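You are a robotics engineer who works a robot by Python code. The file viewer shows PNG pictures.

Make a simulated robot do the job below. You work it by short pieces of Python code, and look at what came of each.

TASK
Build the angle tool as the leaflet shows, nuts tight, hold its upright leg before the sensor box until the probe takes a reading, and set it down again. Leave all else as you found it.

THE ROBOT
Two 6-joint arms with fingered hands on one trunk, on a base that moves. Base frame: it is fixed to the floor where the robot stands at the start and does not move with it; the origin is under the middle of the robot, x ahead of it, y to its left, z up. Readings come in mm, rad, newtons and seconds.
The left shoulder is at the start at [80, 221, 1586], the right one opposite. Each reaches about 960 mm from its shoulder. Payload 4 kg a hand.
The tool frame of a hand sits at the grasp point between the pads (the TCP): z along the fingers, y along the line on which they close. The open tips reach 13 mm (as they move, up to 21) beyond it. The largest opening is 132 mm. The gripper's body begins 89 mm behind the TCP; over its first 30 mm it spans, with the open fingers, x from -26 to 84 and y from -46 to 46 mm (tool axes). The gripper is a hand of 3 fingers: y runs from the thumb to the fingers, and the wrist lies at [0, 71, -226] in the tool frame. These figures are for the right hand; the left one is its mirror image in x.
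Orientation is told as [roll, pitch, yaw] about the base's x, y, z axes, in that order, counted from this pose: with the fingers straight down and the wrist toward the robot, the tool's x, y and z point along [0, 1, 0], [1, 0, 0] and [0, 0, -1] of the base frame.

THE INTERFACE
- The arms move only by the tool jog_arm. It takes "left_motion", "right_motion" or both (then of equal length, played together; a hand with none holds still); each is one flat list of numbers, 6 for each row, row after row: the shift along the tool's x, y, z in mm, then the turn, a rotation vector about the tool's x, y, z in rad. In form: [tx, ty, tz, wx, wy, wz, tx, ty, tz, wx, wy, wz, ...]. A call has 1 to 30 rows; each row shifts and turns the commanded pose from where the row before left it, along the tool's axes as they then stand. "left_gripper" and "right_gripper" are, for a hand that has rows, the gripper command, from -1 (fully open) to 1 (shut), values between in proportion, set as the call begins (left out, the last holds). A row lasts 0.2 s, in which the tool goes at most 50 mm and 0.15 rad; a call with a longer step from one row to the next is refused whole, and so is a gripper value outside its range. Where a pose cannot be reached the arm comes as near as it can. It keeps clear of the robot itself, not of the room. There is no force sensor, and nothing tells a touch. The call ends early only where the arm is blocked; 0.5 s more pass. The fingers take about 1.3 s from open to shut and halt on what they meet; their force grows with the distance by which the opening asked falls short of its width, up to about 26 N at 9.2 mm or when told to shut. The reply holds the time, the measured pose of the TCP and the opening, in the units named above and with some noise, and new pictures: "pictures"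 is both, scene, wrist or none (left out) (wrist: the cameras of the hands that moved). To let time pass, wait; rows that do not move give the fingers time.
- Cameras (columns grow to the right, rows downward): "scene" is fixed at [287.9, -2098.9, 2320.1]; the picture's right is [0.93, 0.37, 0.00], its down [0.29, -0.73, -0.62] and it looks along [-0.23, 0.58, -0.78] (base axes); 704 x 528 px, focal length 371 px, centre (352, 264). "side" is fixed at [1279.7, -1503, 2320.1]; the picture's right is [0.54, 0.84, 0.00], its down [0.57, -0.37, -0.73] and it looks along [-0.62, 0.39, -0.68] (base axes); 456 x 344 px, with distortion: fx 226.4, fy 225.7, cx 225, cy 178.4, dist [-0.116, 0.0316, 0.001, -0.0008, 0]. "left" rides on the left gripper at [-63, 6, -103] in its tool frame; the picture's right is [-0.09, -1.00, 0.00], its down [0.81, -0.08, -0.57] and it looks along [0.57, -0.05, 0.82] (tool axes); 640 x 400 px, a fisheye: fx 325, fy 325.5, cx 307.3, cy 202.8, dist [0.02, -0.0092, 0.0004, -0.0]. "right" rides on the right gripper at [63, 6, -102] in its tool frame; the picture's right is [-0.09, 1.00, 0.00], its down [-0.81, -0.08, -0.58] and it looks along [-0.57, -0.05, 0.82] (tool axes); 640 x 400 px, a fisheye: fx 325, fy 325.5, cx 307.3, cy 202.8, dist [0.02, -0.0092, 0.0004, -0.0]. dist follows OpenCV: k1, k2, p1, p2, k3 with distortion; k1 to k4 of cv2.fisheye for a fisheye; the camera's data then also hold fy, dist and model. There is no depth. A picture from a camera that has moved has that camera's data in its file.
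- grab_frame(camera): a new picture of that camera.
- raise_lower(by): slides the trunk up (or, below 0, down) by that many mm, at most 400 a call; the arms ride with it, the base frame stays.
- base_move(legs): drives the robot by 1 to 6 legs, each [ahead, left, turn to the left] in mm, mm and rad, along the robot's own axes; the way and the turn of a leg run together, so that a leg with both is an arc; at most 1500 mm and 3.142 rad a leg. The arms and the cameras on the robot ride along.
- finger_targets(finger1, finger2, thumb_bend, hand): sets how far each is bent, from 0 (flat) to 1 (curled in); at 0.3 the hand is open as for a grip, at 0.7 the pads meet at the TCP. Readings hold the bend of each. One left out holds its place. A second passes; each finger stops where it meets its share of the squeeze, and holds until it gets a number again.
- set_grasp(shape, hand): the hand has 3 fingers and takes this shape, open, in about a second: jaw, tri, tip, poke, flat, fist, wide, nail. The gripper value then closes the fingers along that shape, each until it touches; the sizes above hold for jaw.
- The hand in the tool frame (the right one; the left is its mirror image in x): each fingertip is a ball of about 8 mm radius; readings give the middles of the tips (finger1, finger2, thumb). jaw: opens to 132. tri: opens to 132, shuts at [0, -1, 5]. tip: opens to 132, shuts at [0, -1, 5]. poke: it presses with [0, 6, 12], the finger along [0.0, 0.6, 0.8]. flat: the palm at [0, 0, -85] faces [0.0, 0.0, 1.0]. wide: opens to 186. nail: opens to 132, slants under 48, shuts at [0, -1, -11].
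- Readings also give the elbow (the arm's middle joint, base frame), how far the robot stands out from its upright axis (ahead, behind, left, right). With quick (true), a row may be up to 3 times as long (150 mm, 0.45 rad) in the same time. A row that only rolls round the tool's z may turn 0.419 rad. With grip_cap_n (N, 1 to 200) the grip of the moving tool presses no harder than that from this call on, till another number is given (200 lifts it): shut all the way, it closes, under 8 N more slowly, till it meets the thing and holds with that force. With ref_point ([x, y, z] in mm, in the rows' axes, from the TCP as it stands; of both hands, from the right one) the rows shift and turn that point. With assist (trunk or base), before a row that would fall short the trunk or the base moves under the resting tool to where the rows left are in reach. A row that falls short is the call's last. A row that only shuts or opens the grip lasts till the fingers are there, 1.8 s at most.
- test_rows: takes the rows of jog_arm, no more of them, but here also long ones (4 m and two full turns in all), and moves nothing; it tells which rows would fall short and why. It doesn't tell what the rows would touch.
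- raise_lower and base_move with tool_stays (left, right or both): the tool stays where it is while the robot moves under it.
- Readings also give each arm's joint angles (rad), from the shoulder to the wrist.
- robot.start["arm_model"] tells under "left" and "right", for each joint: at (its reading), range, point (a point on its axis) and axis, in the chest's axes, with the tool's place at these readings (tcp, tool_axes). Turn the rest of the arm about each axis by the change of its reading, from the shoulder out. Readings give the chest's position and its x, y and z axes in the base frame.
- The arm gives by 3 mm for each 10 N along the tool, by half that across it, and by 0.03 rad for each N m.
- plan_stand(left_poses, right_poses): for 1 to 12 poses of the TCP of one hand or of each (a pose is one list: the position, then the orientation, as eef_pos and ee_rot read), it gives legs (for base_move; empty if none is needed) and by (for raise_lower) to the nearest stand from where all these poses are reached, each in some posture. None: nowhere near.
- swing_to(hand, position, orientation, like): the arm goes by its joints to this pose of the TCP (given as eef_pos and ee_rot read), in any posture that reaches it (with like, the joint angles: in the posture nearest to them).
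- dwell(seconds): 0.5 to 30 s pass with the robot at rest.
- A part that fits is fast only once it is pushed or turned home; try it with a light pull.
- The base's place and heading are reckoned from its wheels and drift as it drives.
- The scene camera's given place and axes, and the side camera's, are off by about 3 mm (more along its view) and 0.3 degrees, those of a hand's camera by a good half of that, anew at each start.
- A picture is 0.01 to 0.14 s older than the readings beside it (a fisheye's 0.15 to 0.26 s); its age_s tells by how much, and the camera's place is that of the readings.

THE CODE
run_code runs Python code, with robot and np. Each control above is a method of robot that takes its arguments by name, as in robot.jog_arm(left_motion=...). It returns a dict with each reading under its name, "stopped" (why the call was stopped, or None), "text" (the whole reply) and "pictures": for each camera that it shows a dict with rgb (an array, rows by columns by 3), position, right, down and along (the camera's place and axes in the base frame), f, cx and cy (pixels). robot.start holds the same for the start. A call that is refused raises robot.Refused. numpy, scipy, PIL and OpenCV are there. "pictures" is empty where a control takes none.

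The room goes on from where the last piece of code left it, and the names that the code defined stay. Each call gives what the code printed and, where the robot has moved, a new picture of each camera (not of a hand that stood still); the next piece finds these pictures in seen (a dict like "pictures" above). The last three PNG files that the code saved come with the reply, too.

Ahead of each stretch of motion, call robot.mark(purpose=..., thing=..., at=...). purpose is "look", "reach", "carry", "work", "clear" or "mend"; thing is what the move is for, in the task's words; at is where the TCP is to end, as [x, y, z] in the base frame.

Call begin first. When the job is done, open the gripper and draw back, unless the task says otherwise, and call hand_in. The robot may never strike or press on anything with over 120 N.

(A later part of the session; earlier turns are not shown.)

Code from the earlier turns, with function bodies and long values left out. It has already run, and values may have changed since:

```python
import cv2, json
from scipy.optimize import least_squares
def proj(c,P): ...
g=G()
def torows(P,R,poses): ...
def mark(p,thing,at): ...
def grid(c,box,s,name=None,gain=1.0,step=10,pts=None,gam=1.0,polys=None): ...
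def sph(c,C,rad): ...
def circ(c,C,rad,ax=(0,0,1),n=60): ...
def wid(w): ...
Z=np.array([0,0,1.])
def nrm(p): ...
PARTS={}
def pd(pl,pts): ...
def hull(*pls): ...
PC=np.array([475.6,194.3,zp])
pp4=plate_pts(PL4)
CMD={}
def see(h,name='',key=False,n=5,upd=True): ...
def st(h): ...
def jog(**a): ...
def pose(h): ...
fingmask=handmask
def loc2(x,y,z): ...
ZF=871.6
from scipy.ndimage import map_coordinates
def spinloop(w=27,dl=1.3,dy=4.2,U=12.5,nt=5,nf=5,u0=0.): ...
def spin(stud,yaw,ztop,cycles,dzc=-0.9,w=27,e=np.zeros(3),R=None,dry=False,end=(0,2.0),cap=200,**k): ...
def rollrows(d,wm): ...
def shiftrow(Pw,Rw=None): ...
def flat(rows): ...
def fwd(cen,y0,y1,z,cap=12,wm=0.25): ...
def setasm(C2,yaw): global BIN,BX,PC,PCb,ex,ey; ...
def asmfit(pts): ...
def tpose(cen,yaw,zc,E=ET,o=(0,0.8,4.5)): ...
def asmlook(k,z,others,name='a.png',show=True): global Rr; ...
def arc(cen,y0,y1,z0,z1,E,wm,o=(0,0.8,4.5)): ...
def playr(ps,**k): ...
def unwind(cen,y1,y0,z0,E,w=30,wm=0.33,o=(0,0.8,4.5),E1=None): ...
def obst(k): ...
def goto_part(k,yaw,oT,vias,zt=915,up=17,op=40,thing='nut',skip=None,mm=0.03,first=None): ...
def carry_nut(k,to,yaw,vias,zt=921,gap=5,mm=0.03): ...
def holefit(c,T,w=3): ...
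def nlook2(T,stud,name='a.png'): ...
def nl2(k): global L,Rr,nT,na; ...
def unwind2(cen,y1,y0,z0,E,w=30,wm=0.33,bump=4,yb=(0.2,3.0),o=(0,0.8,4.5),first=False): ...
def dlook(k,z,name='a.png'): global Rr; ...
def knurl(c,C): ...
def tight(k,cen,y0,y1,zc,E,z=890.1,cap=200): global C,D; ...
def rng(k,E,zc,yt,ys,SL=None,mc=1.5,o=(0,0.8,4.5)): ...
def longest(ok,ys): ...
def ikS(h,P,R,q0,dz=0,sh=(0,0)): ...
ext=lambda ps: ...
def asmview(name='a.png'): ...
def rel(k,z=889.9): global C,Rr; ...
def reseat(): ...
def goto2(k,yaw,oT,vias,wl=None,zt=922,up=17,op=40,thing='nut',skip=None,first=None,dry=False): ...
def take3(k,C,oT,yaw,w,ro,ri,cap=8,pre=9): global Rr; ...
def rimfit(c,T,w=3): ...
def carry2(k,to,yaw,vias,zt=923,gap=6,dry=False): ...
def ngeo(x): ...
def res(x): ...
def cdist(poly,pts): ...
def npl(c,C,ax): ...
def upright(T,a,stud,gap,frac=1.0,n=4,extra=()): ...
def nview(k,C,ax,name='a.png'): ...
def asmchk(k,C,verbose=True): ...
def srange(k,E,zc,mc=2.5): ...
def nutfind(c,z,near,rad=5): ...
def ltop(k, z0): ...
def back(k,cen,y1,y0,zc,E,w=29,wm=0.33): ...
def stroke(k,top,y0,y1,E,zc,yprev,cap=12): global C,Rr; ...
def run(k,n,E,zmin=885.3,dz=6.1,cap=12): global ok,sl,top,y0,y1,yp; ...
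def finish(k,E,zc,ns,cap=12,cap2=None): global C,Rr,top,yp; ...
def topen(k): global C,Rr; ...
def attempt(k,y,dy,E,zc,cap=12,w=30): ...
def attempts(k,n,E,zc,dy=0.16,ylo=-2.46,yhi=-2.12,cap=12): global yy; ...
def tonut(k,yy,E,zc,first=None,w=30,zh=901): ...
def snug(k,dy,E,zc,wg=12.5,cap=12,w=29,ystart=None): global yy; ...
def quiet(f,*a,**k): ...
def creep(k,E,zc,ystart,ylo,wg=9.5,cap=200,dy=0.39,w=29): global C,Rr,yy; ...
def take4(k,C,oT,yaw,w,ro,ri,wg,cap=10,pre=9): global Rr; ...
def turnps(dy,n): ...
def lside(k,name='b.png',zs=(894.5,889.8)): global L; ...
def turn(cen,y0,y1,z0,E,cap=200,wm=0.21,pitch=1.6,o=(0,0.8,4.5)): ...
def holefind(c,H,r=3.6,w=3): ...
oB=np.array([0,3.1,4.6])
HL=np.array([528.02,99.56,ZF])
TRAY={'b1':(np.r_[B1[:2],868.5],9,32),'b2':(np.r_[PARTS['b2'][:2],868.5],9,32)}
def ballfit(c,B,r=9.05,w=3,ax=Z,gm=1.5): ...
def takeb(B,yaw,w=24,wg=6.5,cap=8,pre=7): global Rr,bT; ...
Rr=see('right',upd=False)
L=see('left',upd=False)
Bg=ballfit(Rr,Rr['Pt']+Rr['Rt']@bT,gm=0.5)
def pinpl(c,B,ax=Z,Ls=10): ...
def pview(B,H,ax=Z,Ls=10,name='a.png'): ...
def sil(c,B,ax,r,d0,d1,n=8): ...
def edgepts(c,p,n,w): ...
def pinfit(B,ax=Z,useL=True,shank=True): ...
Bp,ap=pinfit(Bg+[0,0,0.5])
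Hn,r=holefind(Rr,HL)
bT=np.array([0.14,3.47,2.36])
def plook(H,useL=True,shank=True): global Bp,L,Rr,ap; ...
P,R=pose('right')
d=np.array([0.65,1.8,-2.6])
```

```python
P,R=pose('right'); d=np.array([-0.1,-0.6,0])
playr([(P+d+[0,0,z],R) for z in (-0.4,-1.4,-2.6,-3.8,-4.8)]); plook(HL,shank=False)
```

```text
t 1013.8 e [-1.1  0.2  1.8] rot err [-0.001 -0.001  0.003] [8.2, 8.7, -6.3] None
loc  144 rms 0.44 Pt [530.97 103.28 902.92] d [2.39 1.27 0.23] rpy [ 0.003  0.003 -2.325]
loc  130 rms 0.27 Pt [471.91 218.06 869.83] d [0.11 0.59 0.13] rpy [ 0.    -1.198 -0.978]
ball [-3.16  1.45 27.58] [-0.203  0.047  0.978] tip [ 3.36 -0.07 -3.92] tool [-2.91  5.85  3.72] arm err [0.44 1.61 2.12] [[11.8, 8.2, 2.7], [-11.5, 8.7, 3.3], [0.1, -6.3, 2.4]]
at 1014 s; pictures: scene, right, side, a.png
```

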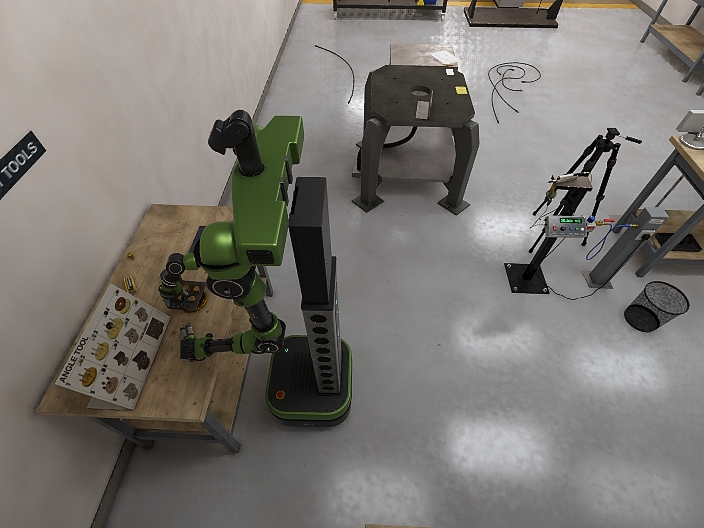

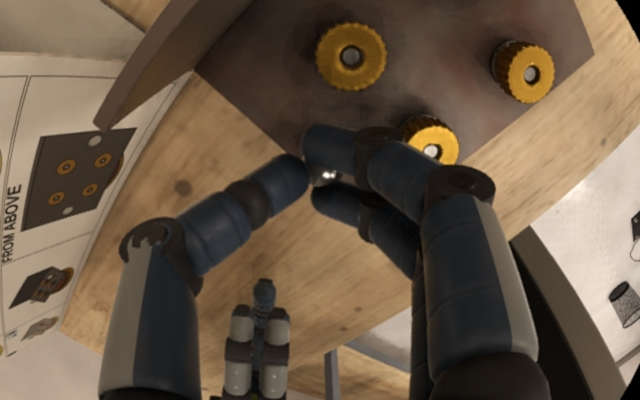

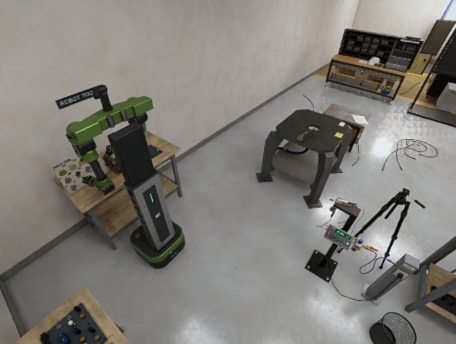

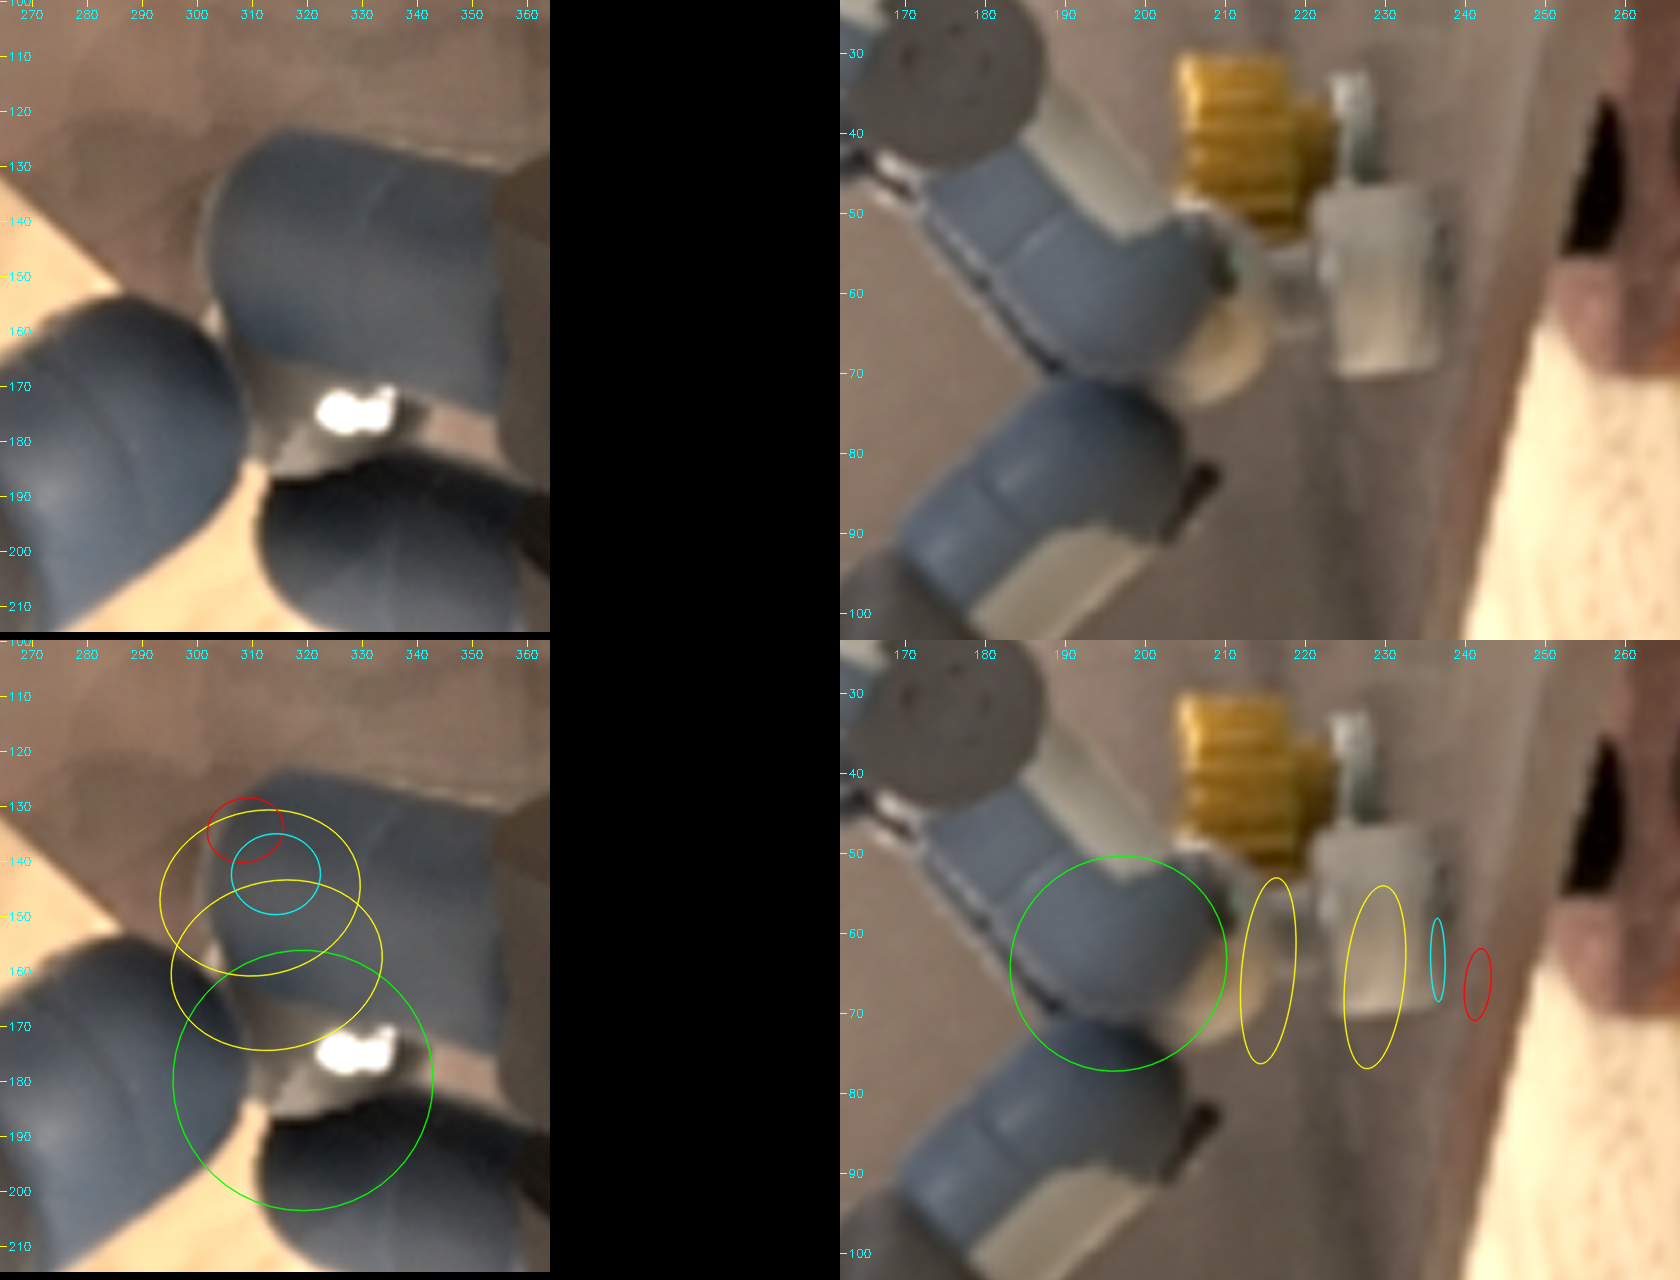

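```python
P,R=pose('right'); mark('work','ball pin',P)
playr([(P+[0,0,1.0],R),(P+[0,0,1.5],R)],right_gripper=wid(25))
Rr=see('right'); L=see('left',upd=False)
C=nutfind(Rr,889.7,pp4['sb']+[-2,-2,0]); A=asmchk('sb',C); setasm(*A); print(PC,g.ay)
HL=loc2(0.54,63.14,ZF); HR=loc2(0.3,-64.59,ZF)
Bp,ap=pinfit(HL+[0,0,22.6],shank=False); print(Bp-HL,ap,Rr['Rt'].T@(Bp-Rr['Pt'])); pview(Bp,HL,ap,9.6)
```

```text
t 1015.1 e [-1.2 -1.1  0.2] rot err [0.    0.001 0.001] [20.7, 22.4, -21.9] None
loc  154 rms 0.29 Pt [530.13 100.97 901.92] d [ 1.18 -0.15 -1.42] rpy [ 0.001 -0.    -2.327]
   err vs cmd [-0.4  -0.69 -0.38] [-0.001 -0.001  0.003]
loc  131 rms 0.29 Pt [472.41 217.14 869.77] d [0.23 0.09 0.11] rpy [ 0.    -1.197 -0.978]
   asm [517.7  33.7  -8.2] ['sb', 'sd'] res 0.1
[517.748  33.676 834.465] -0.08190227792754662
[ 0.216  0.073 22.032] [-0.012 -0.01   1.   ] [-1.731  7.595  8.29 ]
at 1015 s; pictures: scene, right, side, a.png
```

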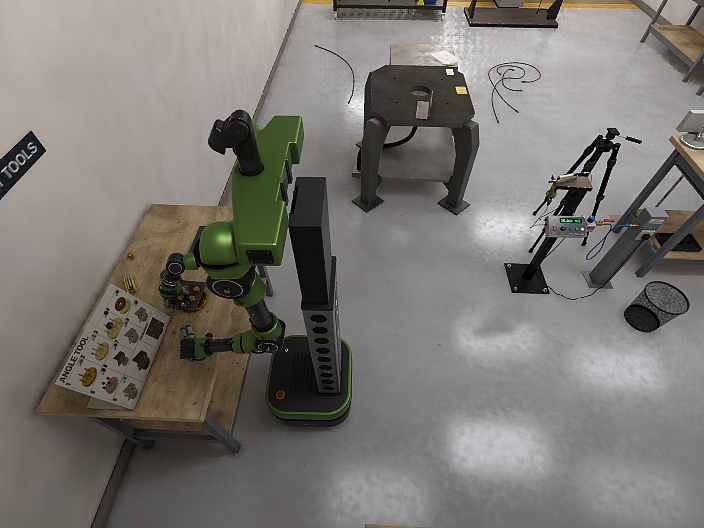

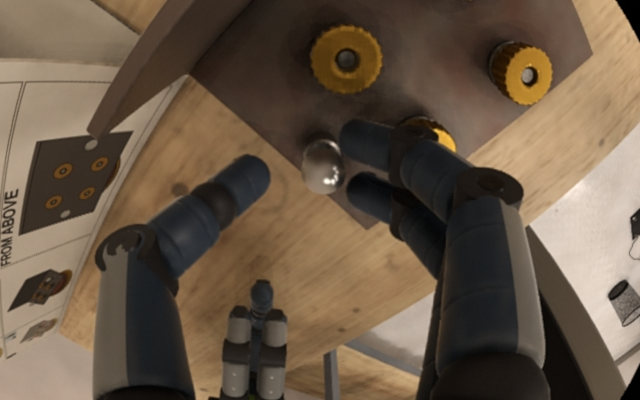

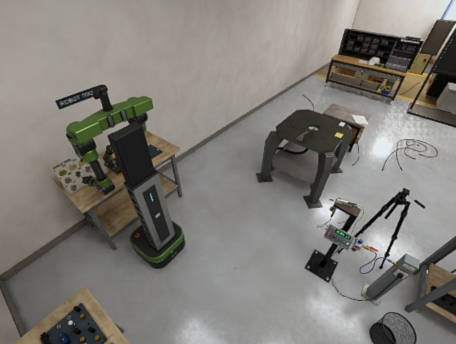

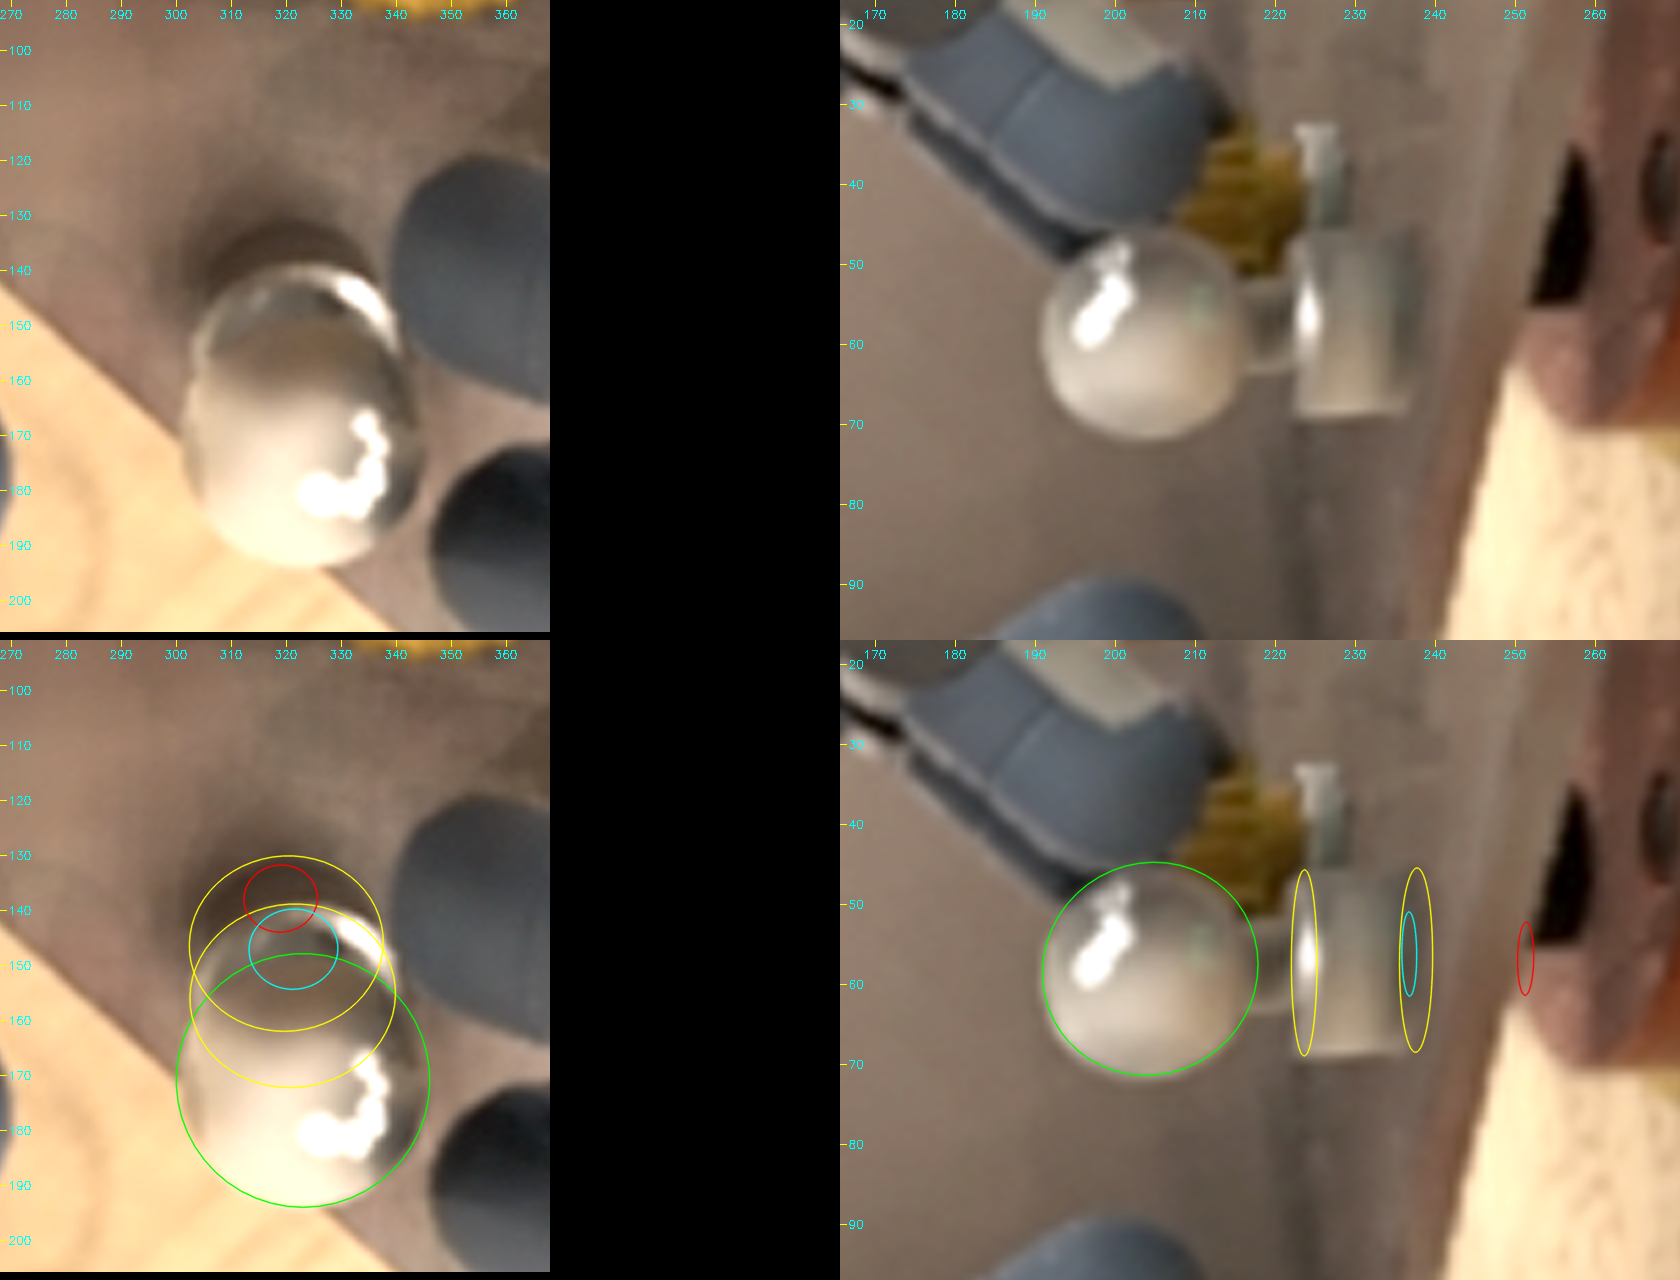

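```python
P,R=pose('right'); Pg=Bp-Rr['Rt']@np.array([0,3.3,5.0]); d=Pg-Rr['Pt']; print(d)
playr([(P+[d[0]*0.6,d[1]*0.6,d[2]*0.3],R),(P+[d[0],d[1],d[2]*0.8],R),(P+d,R),(P+d,R)])
Rr=see('right',upd=False); B=ballfit(Rr,Bp); t=Rr['Rt'].T@(B-Rr['Pt']); print('open, in tool',t,Rr['Pt']-CMD['right'][0])
```

```text
[-4.205 -1.938 -3.291]
  t 1016.1 e [0.3 1.7 0.7] rot err [-0.     0.002  0.001] [20.7, 21.0, -21.9] None
loc  153 rms 0.31 Pt [527.07 100.62 899.52] d [ 1.11 -0.75  0.09] rpy [ 0.001 -0.001 -2.326]
open, in tool [0.407 5.165 5.891] [1.004 1.338 0.755]
at 1016 s; pictures: scene, right, side
```

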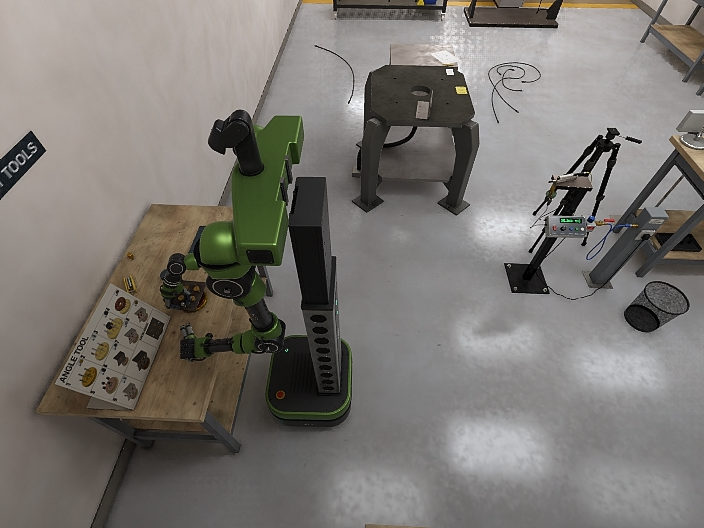

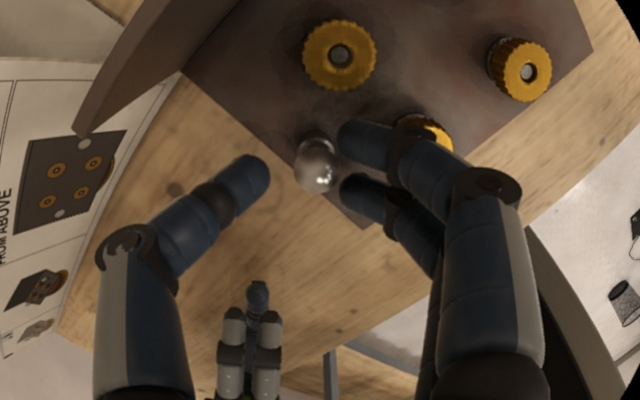

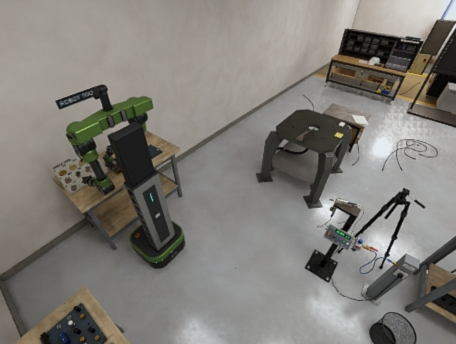

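```python
P,R=pose('right'); P1=P+R@[0.2,1.0,0.8]
playr([(P1,R)]*3+[(P1+[0,0,z],R) for z in (1.2,2.6,4.0)],right_gripper=wid(7.5),grip_cap_n=8)
Rr=see('right',upd=False); L=see('left',upd=False)
B2_,a2_=pinfit(HL+[0,0,23],shank=False); print(B2_-HL,a2_,Rr['Rt'].T@(B2_-Rr['Pt']),Rr['Pt']-CMD['right'][0],Rr['tips'].tolist()); pview(HL+[0,0,22.03],HL,Z,9.6)
```

```text
t 1017.8 e [-0.3  0.5  0.2] rot err [0.    0.001 0.001] [12.5, 13.1, -12.3] None
loc  153 rms 0.32 Pt [526.08  99.13 901.12] d [ 1.65 -0.35 -2.09] rpy [ 0.002  0.    -2.326]
loc  151 rms 0.29 Pt [472.48 217.44 869.74] d [0.32 0.48 0.  ] rpy [ 0.    -1.197 -0.978]
[ 0.511  0.339 22.017] [ 0.009 -0.016  1.   ] [-0.028  3.079  7.508] [ 0.558  0.714 -0.84 ] [[11.8, 12.5, 4.3], [-12.5, 13.1, 5.2], [-0.1, -12.3, 3.1]]
at 1018 s; pictures: scene, right, side, a.png
```

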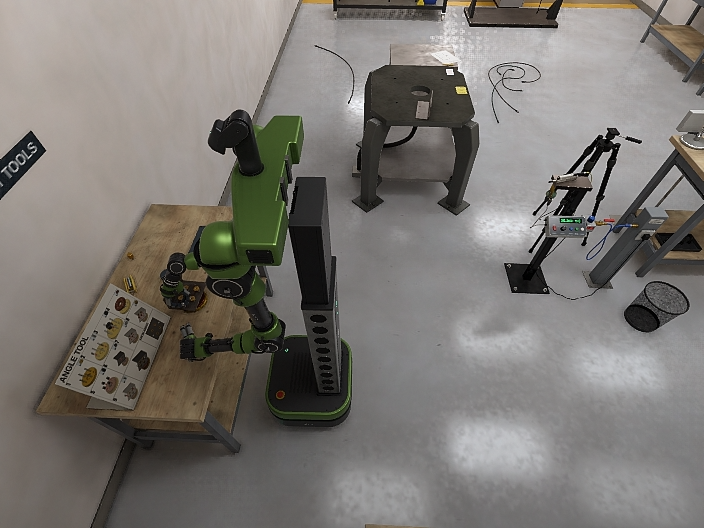

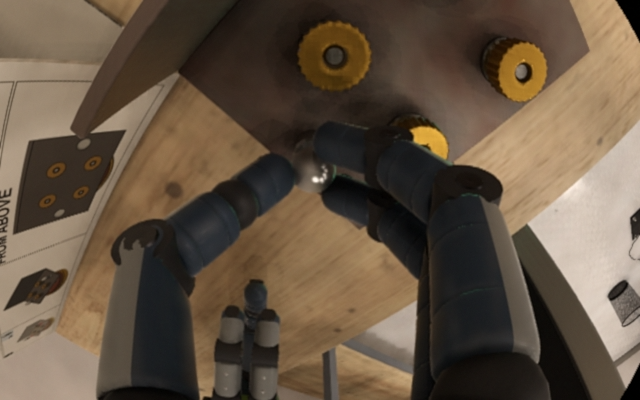

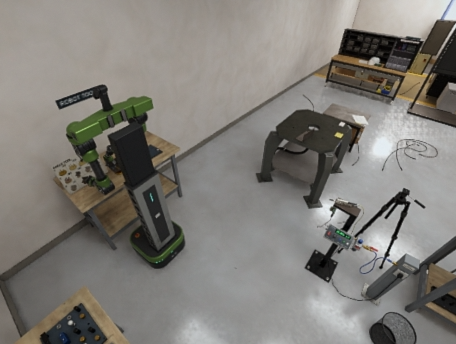

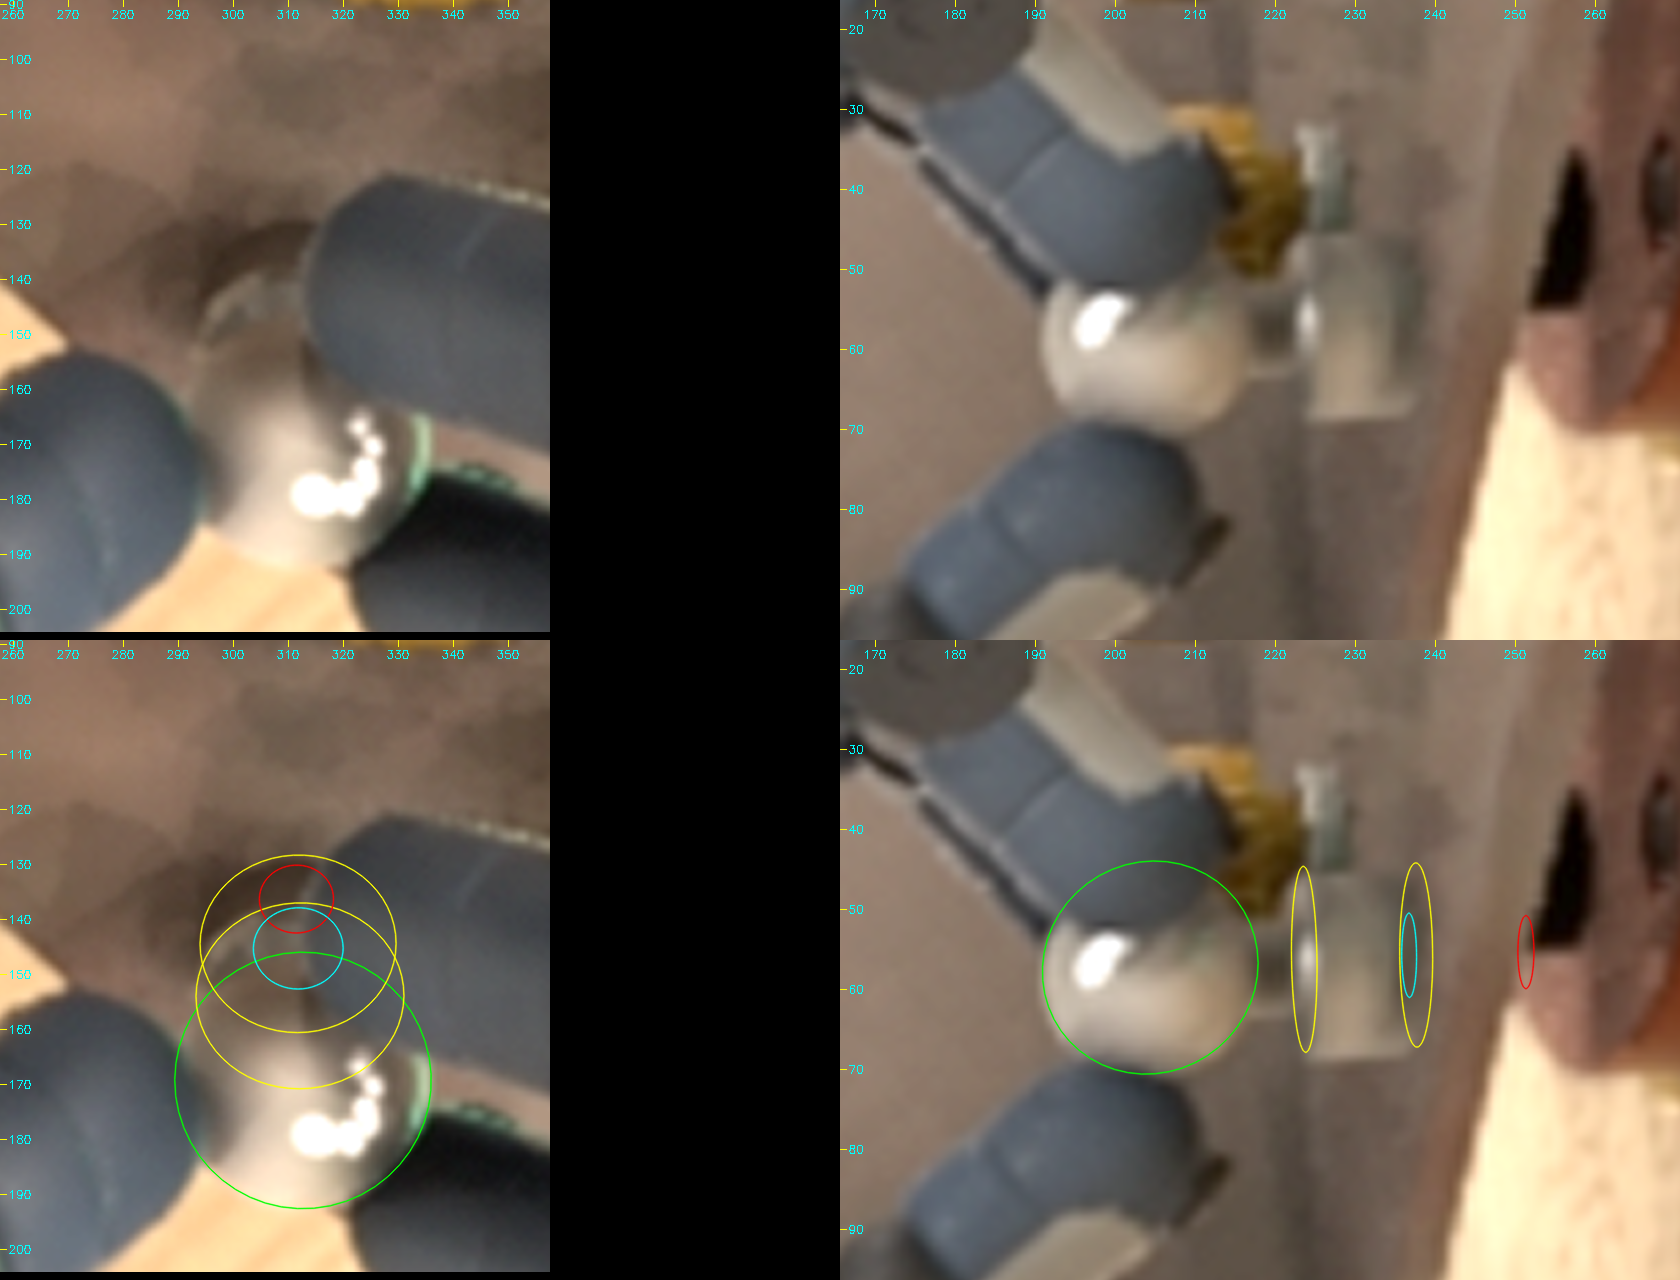

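```python
P,R=pose('right')
playr([(P+[0,0,z],R) for z in (1.2,2.4)])
Rr=see('right',upd=False); L=see('left',upd=False)
B2_,a2_=pinfit(HL+[0,0,23],shank=False); print(B2_-HL,a2_,Rr['Rt'].T@(B2_-Rr['Pt']),Rr['Pt']-CMD['right'][0],Rr['tips'].tolist()); pview(HL+[0,0,22.03],HL,Z,9.6)
```

```text
t 1018.9 e [-0.1 -0.   1.8] rot err [0.    0.002 0.   ] [11.1, 11.0, -10.5] None
loc  168 rms 0.33 Pt [525.59  99.39 904.96] d [ 0.57  0.69 -1.92] rpy [ 0.     0.    -2.326]
loc  122 rms 0.28 Pt [472.26 217.45 869.73] d [0.08 0.38 0.19] rpy [ 0.    -1.197 -0.978]
[ 0.14  -0.589 22.188] [-0.027 -0.056  0.998] [ 0.883  3.86  11.167] [0.062 0.973 0.592] [[12.6, 11.1, 4.6], [-11.8, 11.0, 5.1], [-0.4, -10.5, 3.2]]
at 1019 s; pictures: scene, right, side, a.png
```

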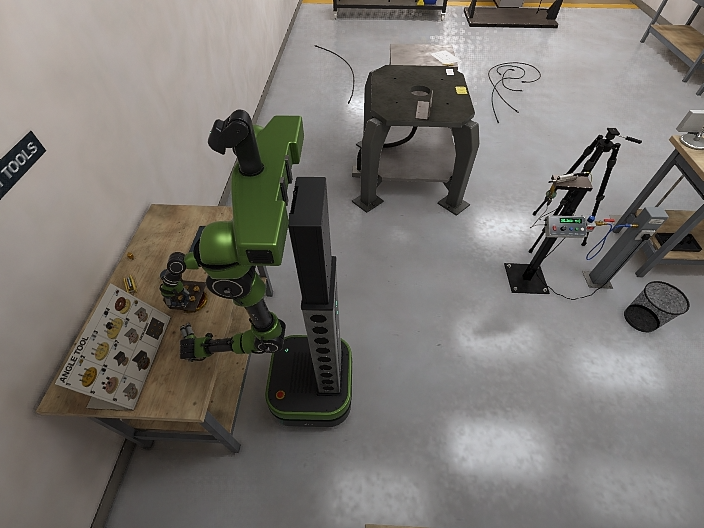

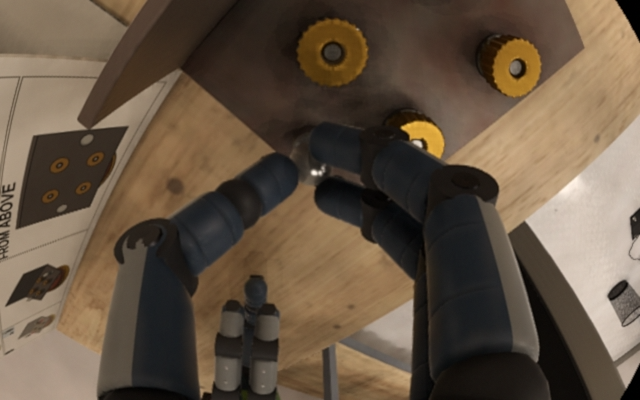

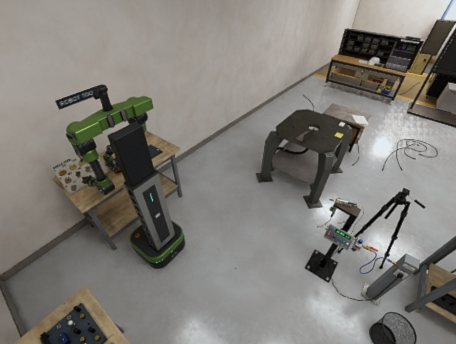

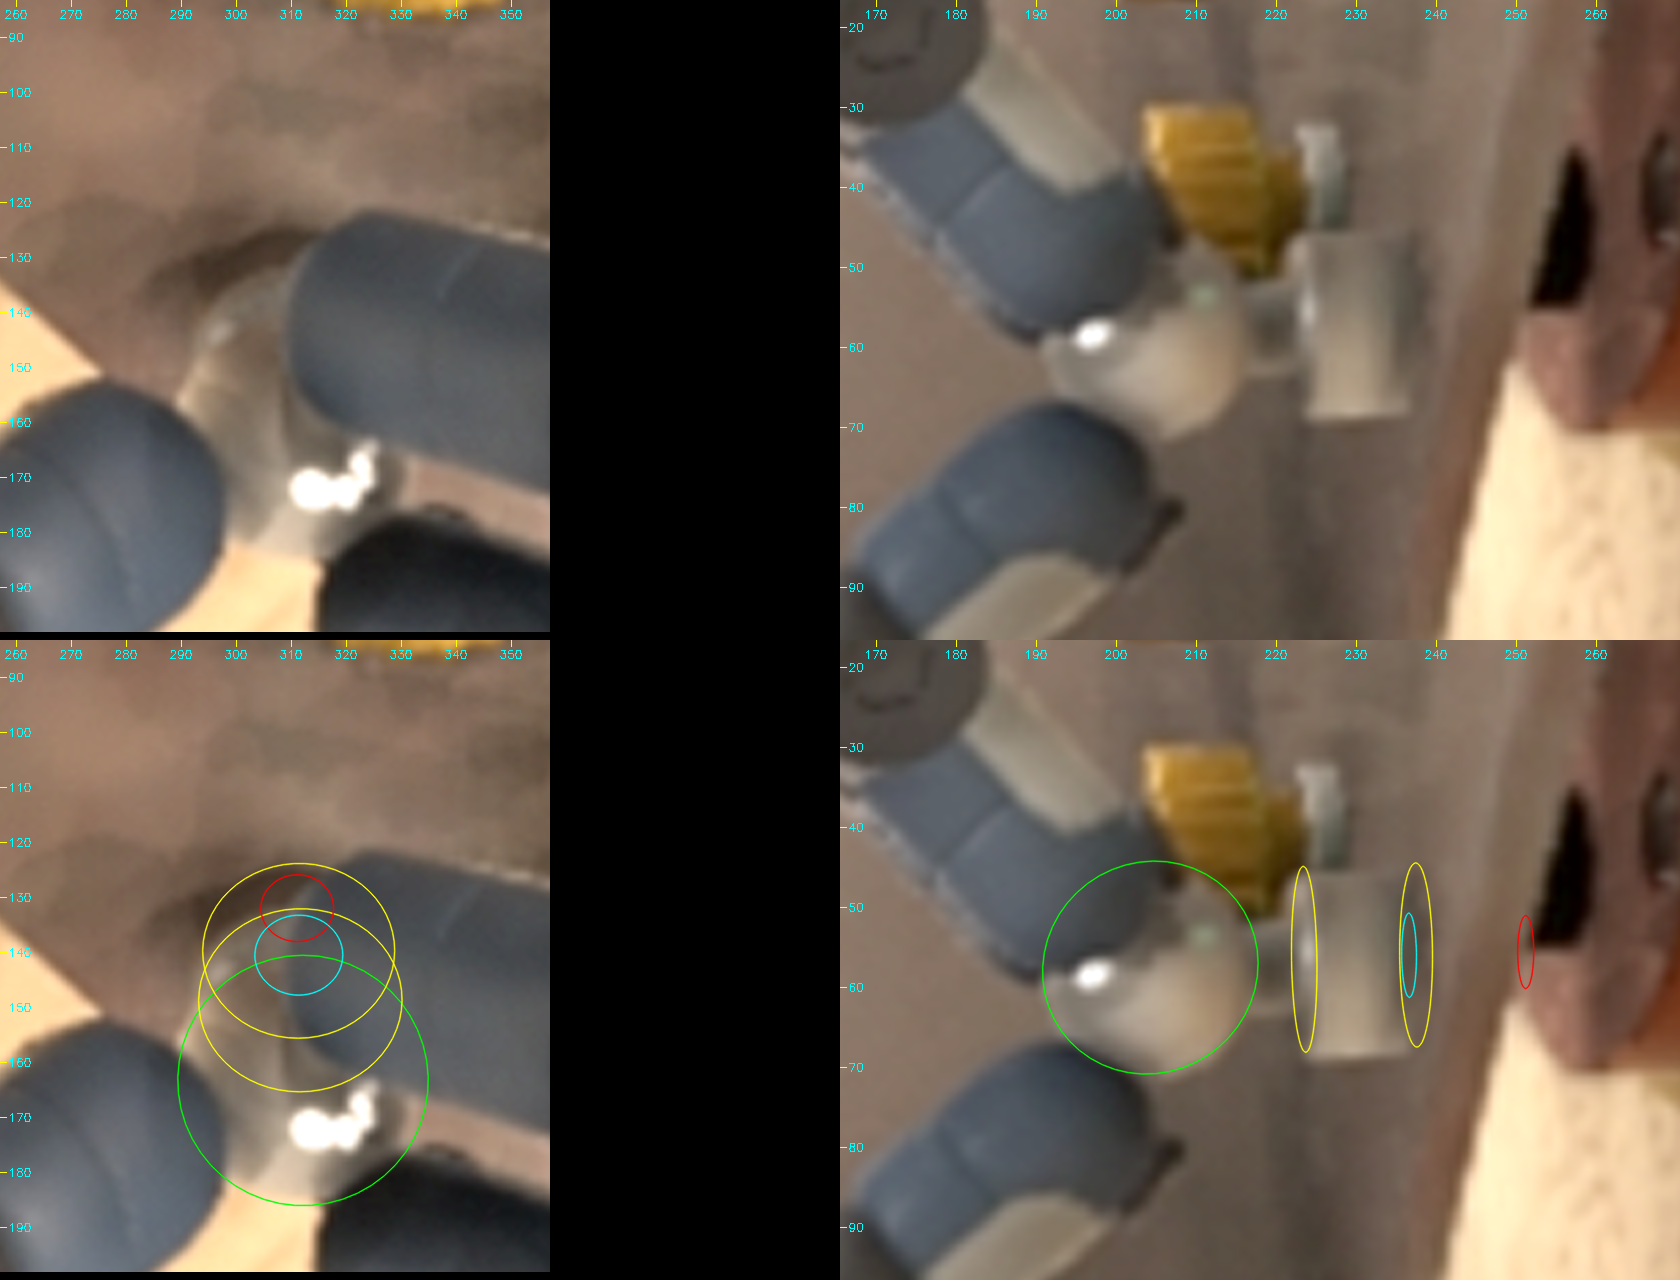

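```python
TRAY['p1']=(HL+[0,0,31.1],9.1,31); PARTS['b2']=np.array([436.85,-410.9,859.4])
P,R=pose('right')
kw=dict(first=[(P+[0,0,3],R,3,1),(P+[0,0,20],R,14,8)],op=25,up=16,thing='ball pin',zt=930)
goto2('b2',-2.0,oB,[(-20,-70,-2.2,50)],dry=True,**kw)
goto2('b2',-2.0,oB,[(-20,-70,-2.2,50)],**kw)
Rr=see('right'); Bn=ballfit(Rr,PARTS['b2']); print(Bn,Rr['Rt'].T@(Bn-Rr['Pt']))
u=proj(Rr,Bn); grid(Rr,(u[0]-80,u[1]-60,u[0]+80,u[1]+60),6,'a.png',1.6,gam=0.8,polys=pinpl(Rr,Bn)[:3],step=20);
```

```text
16 {'margin': np.float64(0.13), 'err': np.float64(0.0), 'dq': np.float64(0.14), 'q': array([ 0.88,  0.39,  0.  ,  1.09,  0.63, -1.78,  1.16])} (4.7, 'p1') (4.7, 'p1') left gap 101
[(4.7, 'p1'), (4.7, 'p1'), (7.6, 'p1'), (8.8, 'p1'), (22.4, 'sd'), (25.5, 'sd'), (41.1, 'sd'), (56.8, 'flat'), (87.5, 'leg'), (121.6, 'leg'), (160.5, 'leg'), (201.7, 'leg'), (244.0, 'leg'), (286.9, 'leg'), (312.7, 'flat'), (315.6, 'flat')]
16 {'margin': np.float64(0.13), 'err': np.float64(0.0), 'dq': np.float64(0.14), 'q': array([ 0.88,  0.39,  0.  ,  1.09,  0.63, -1.78,  1.16])} (4.7, 'p1') (4.7, 'p1') left gap 101
right t 1023.3 P [ 438.  -406.3  881.3] e [-0.2  1.8  1.3] rpy [-0.001 -0.001 -2.002] w 25.6 stopped None
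loc  106 rms 0.34 Pt [ 438.91 -406.78  881.46] d [ 1.56 -0.94 -0.18] rpy [-0. -0. -2.]
   err vs cmd [0.77 1.3  1.47] [ 0.  0. -0.]
[ 436.727 -411.174  859.4  ] [-0.151  4.901 22.065]
at 1023 s; pictures: scene, right, side, a.png
```

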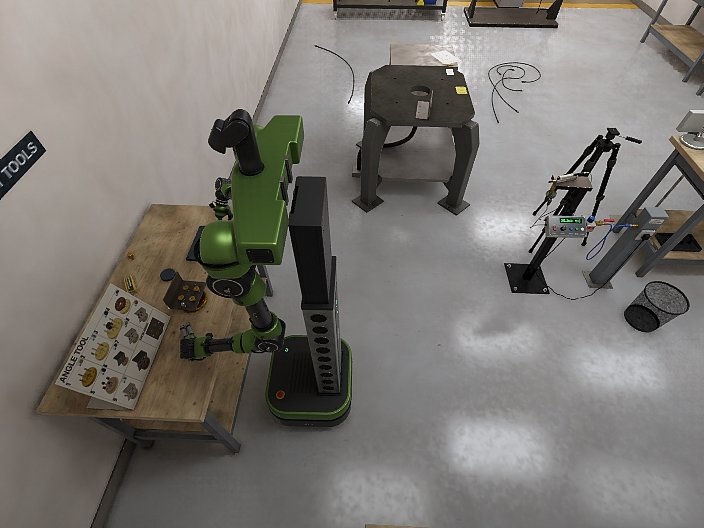

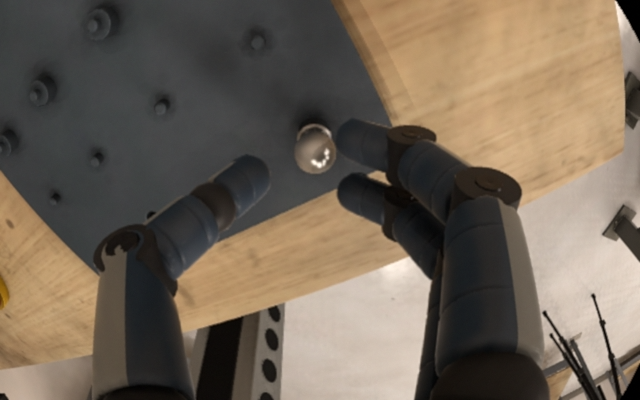

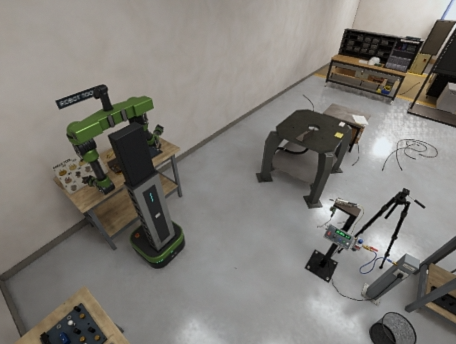

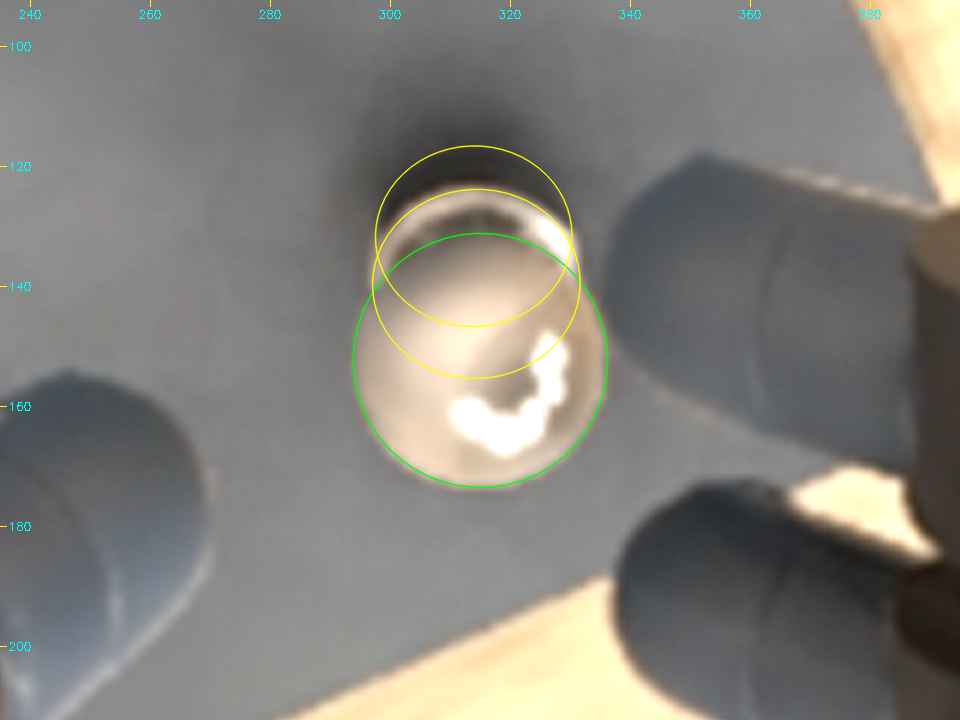

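```python
oB=np.array([0,3.2,3.8])
B,t=takeb(Bn,-2.0)
assert abs(t[0])<1.8 and abs(t[1]-3.2)<2
P,R=pose('right'); dd=R@((t-oB)*0.5)
jog(right_motion=flat(torows(P,R,[(P+dd,R)]*3)),right_gripper=wid(6.5),grip_cap_n=9); st('right')
Rr=see('right',upd=False); Bg=ballfit(Rr,B,gm=0.5); bT=Rr['Rt'].T@(Bg-Rr['Pt']); print(bT,Bg-B,Rr['tips'].tolist()); g.Rg=Rr
u=proj(Rr,Bg); grid(Rr,(u[0]-60,u[1]-70,u[0]+60,u[1]+40),8,'a.png',1.8,gam=0.8,polys=pinpl(Rr,Bg)[:3],step=20);
```

```text
right t 1024.5 P [ 436.5 -407.8  870.9] e [-1.4  0.7  0.7] rpy [-0.001 -0.001 -2.002] w 25.6 stopped None
loc  74 rms 0.36 Pt [ 438.29 -407.68  870.42] d [ 1.99 -0.4  -1.03] rpy [-0.     0.001 -2.   ]
to go [-0.28  -0.591 -7.215] [[13.0, 20.9, 5.2], [-12.0, 20.1, 5.1], [0.5, -21.8, 3.5]]
right t 1025.4 P [ 437.1 -408.8  863.4] e [-0.5  0.3  0.4] rpy [-0.001 -0.    -2.002] w 25.6 stopped None
loc  84 rms 0.34 Pt [ 437.72 -408.69  864.01] d [ 0.65 -0.62  0.23] rpy [-0.001  0.001 -2.   ]
open, in tool [0.094 2.444 4.605]
right t 1026.9 P [ 437.1 -407.7  862.3] e [-0.7  1.1 -0.3] rpy [ 0.    -0.001 -2.003] w 12.1 stopped None
loc  86 rms 0.38 Pt [ 438.21 -407.46  862.93] d [ 1.59 -0.25  0.14] rpy [-0.     0.001 -2.   ]
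[-0.028  3.492  3.527] [-0.059  0.326  0.   ] [[11.4, 13.1, 4.1], [-12.0, 14.0, 5.1], [-0.8, -11.7, 3.2]]
at 1027 s; pictures: scene, right, side, a.png
```

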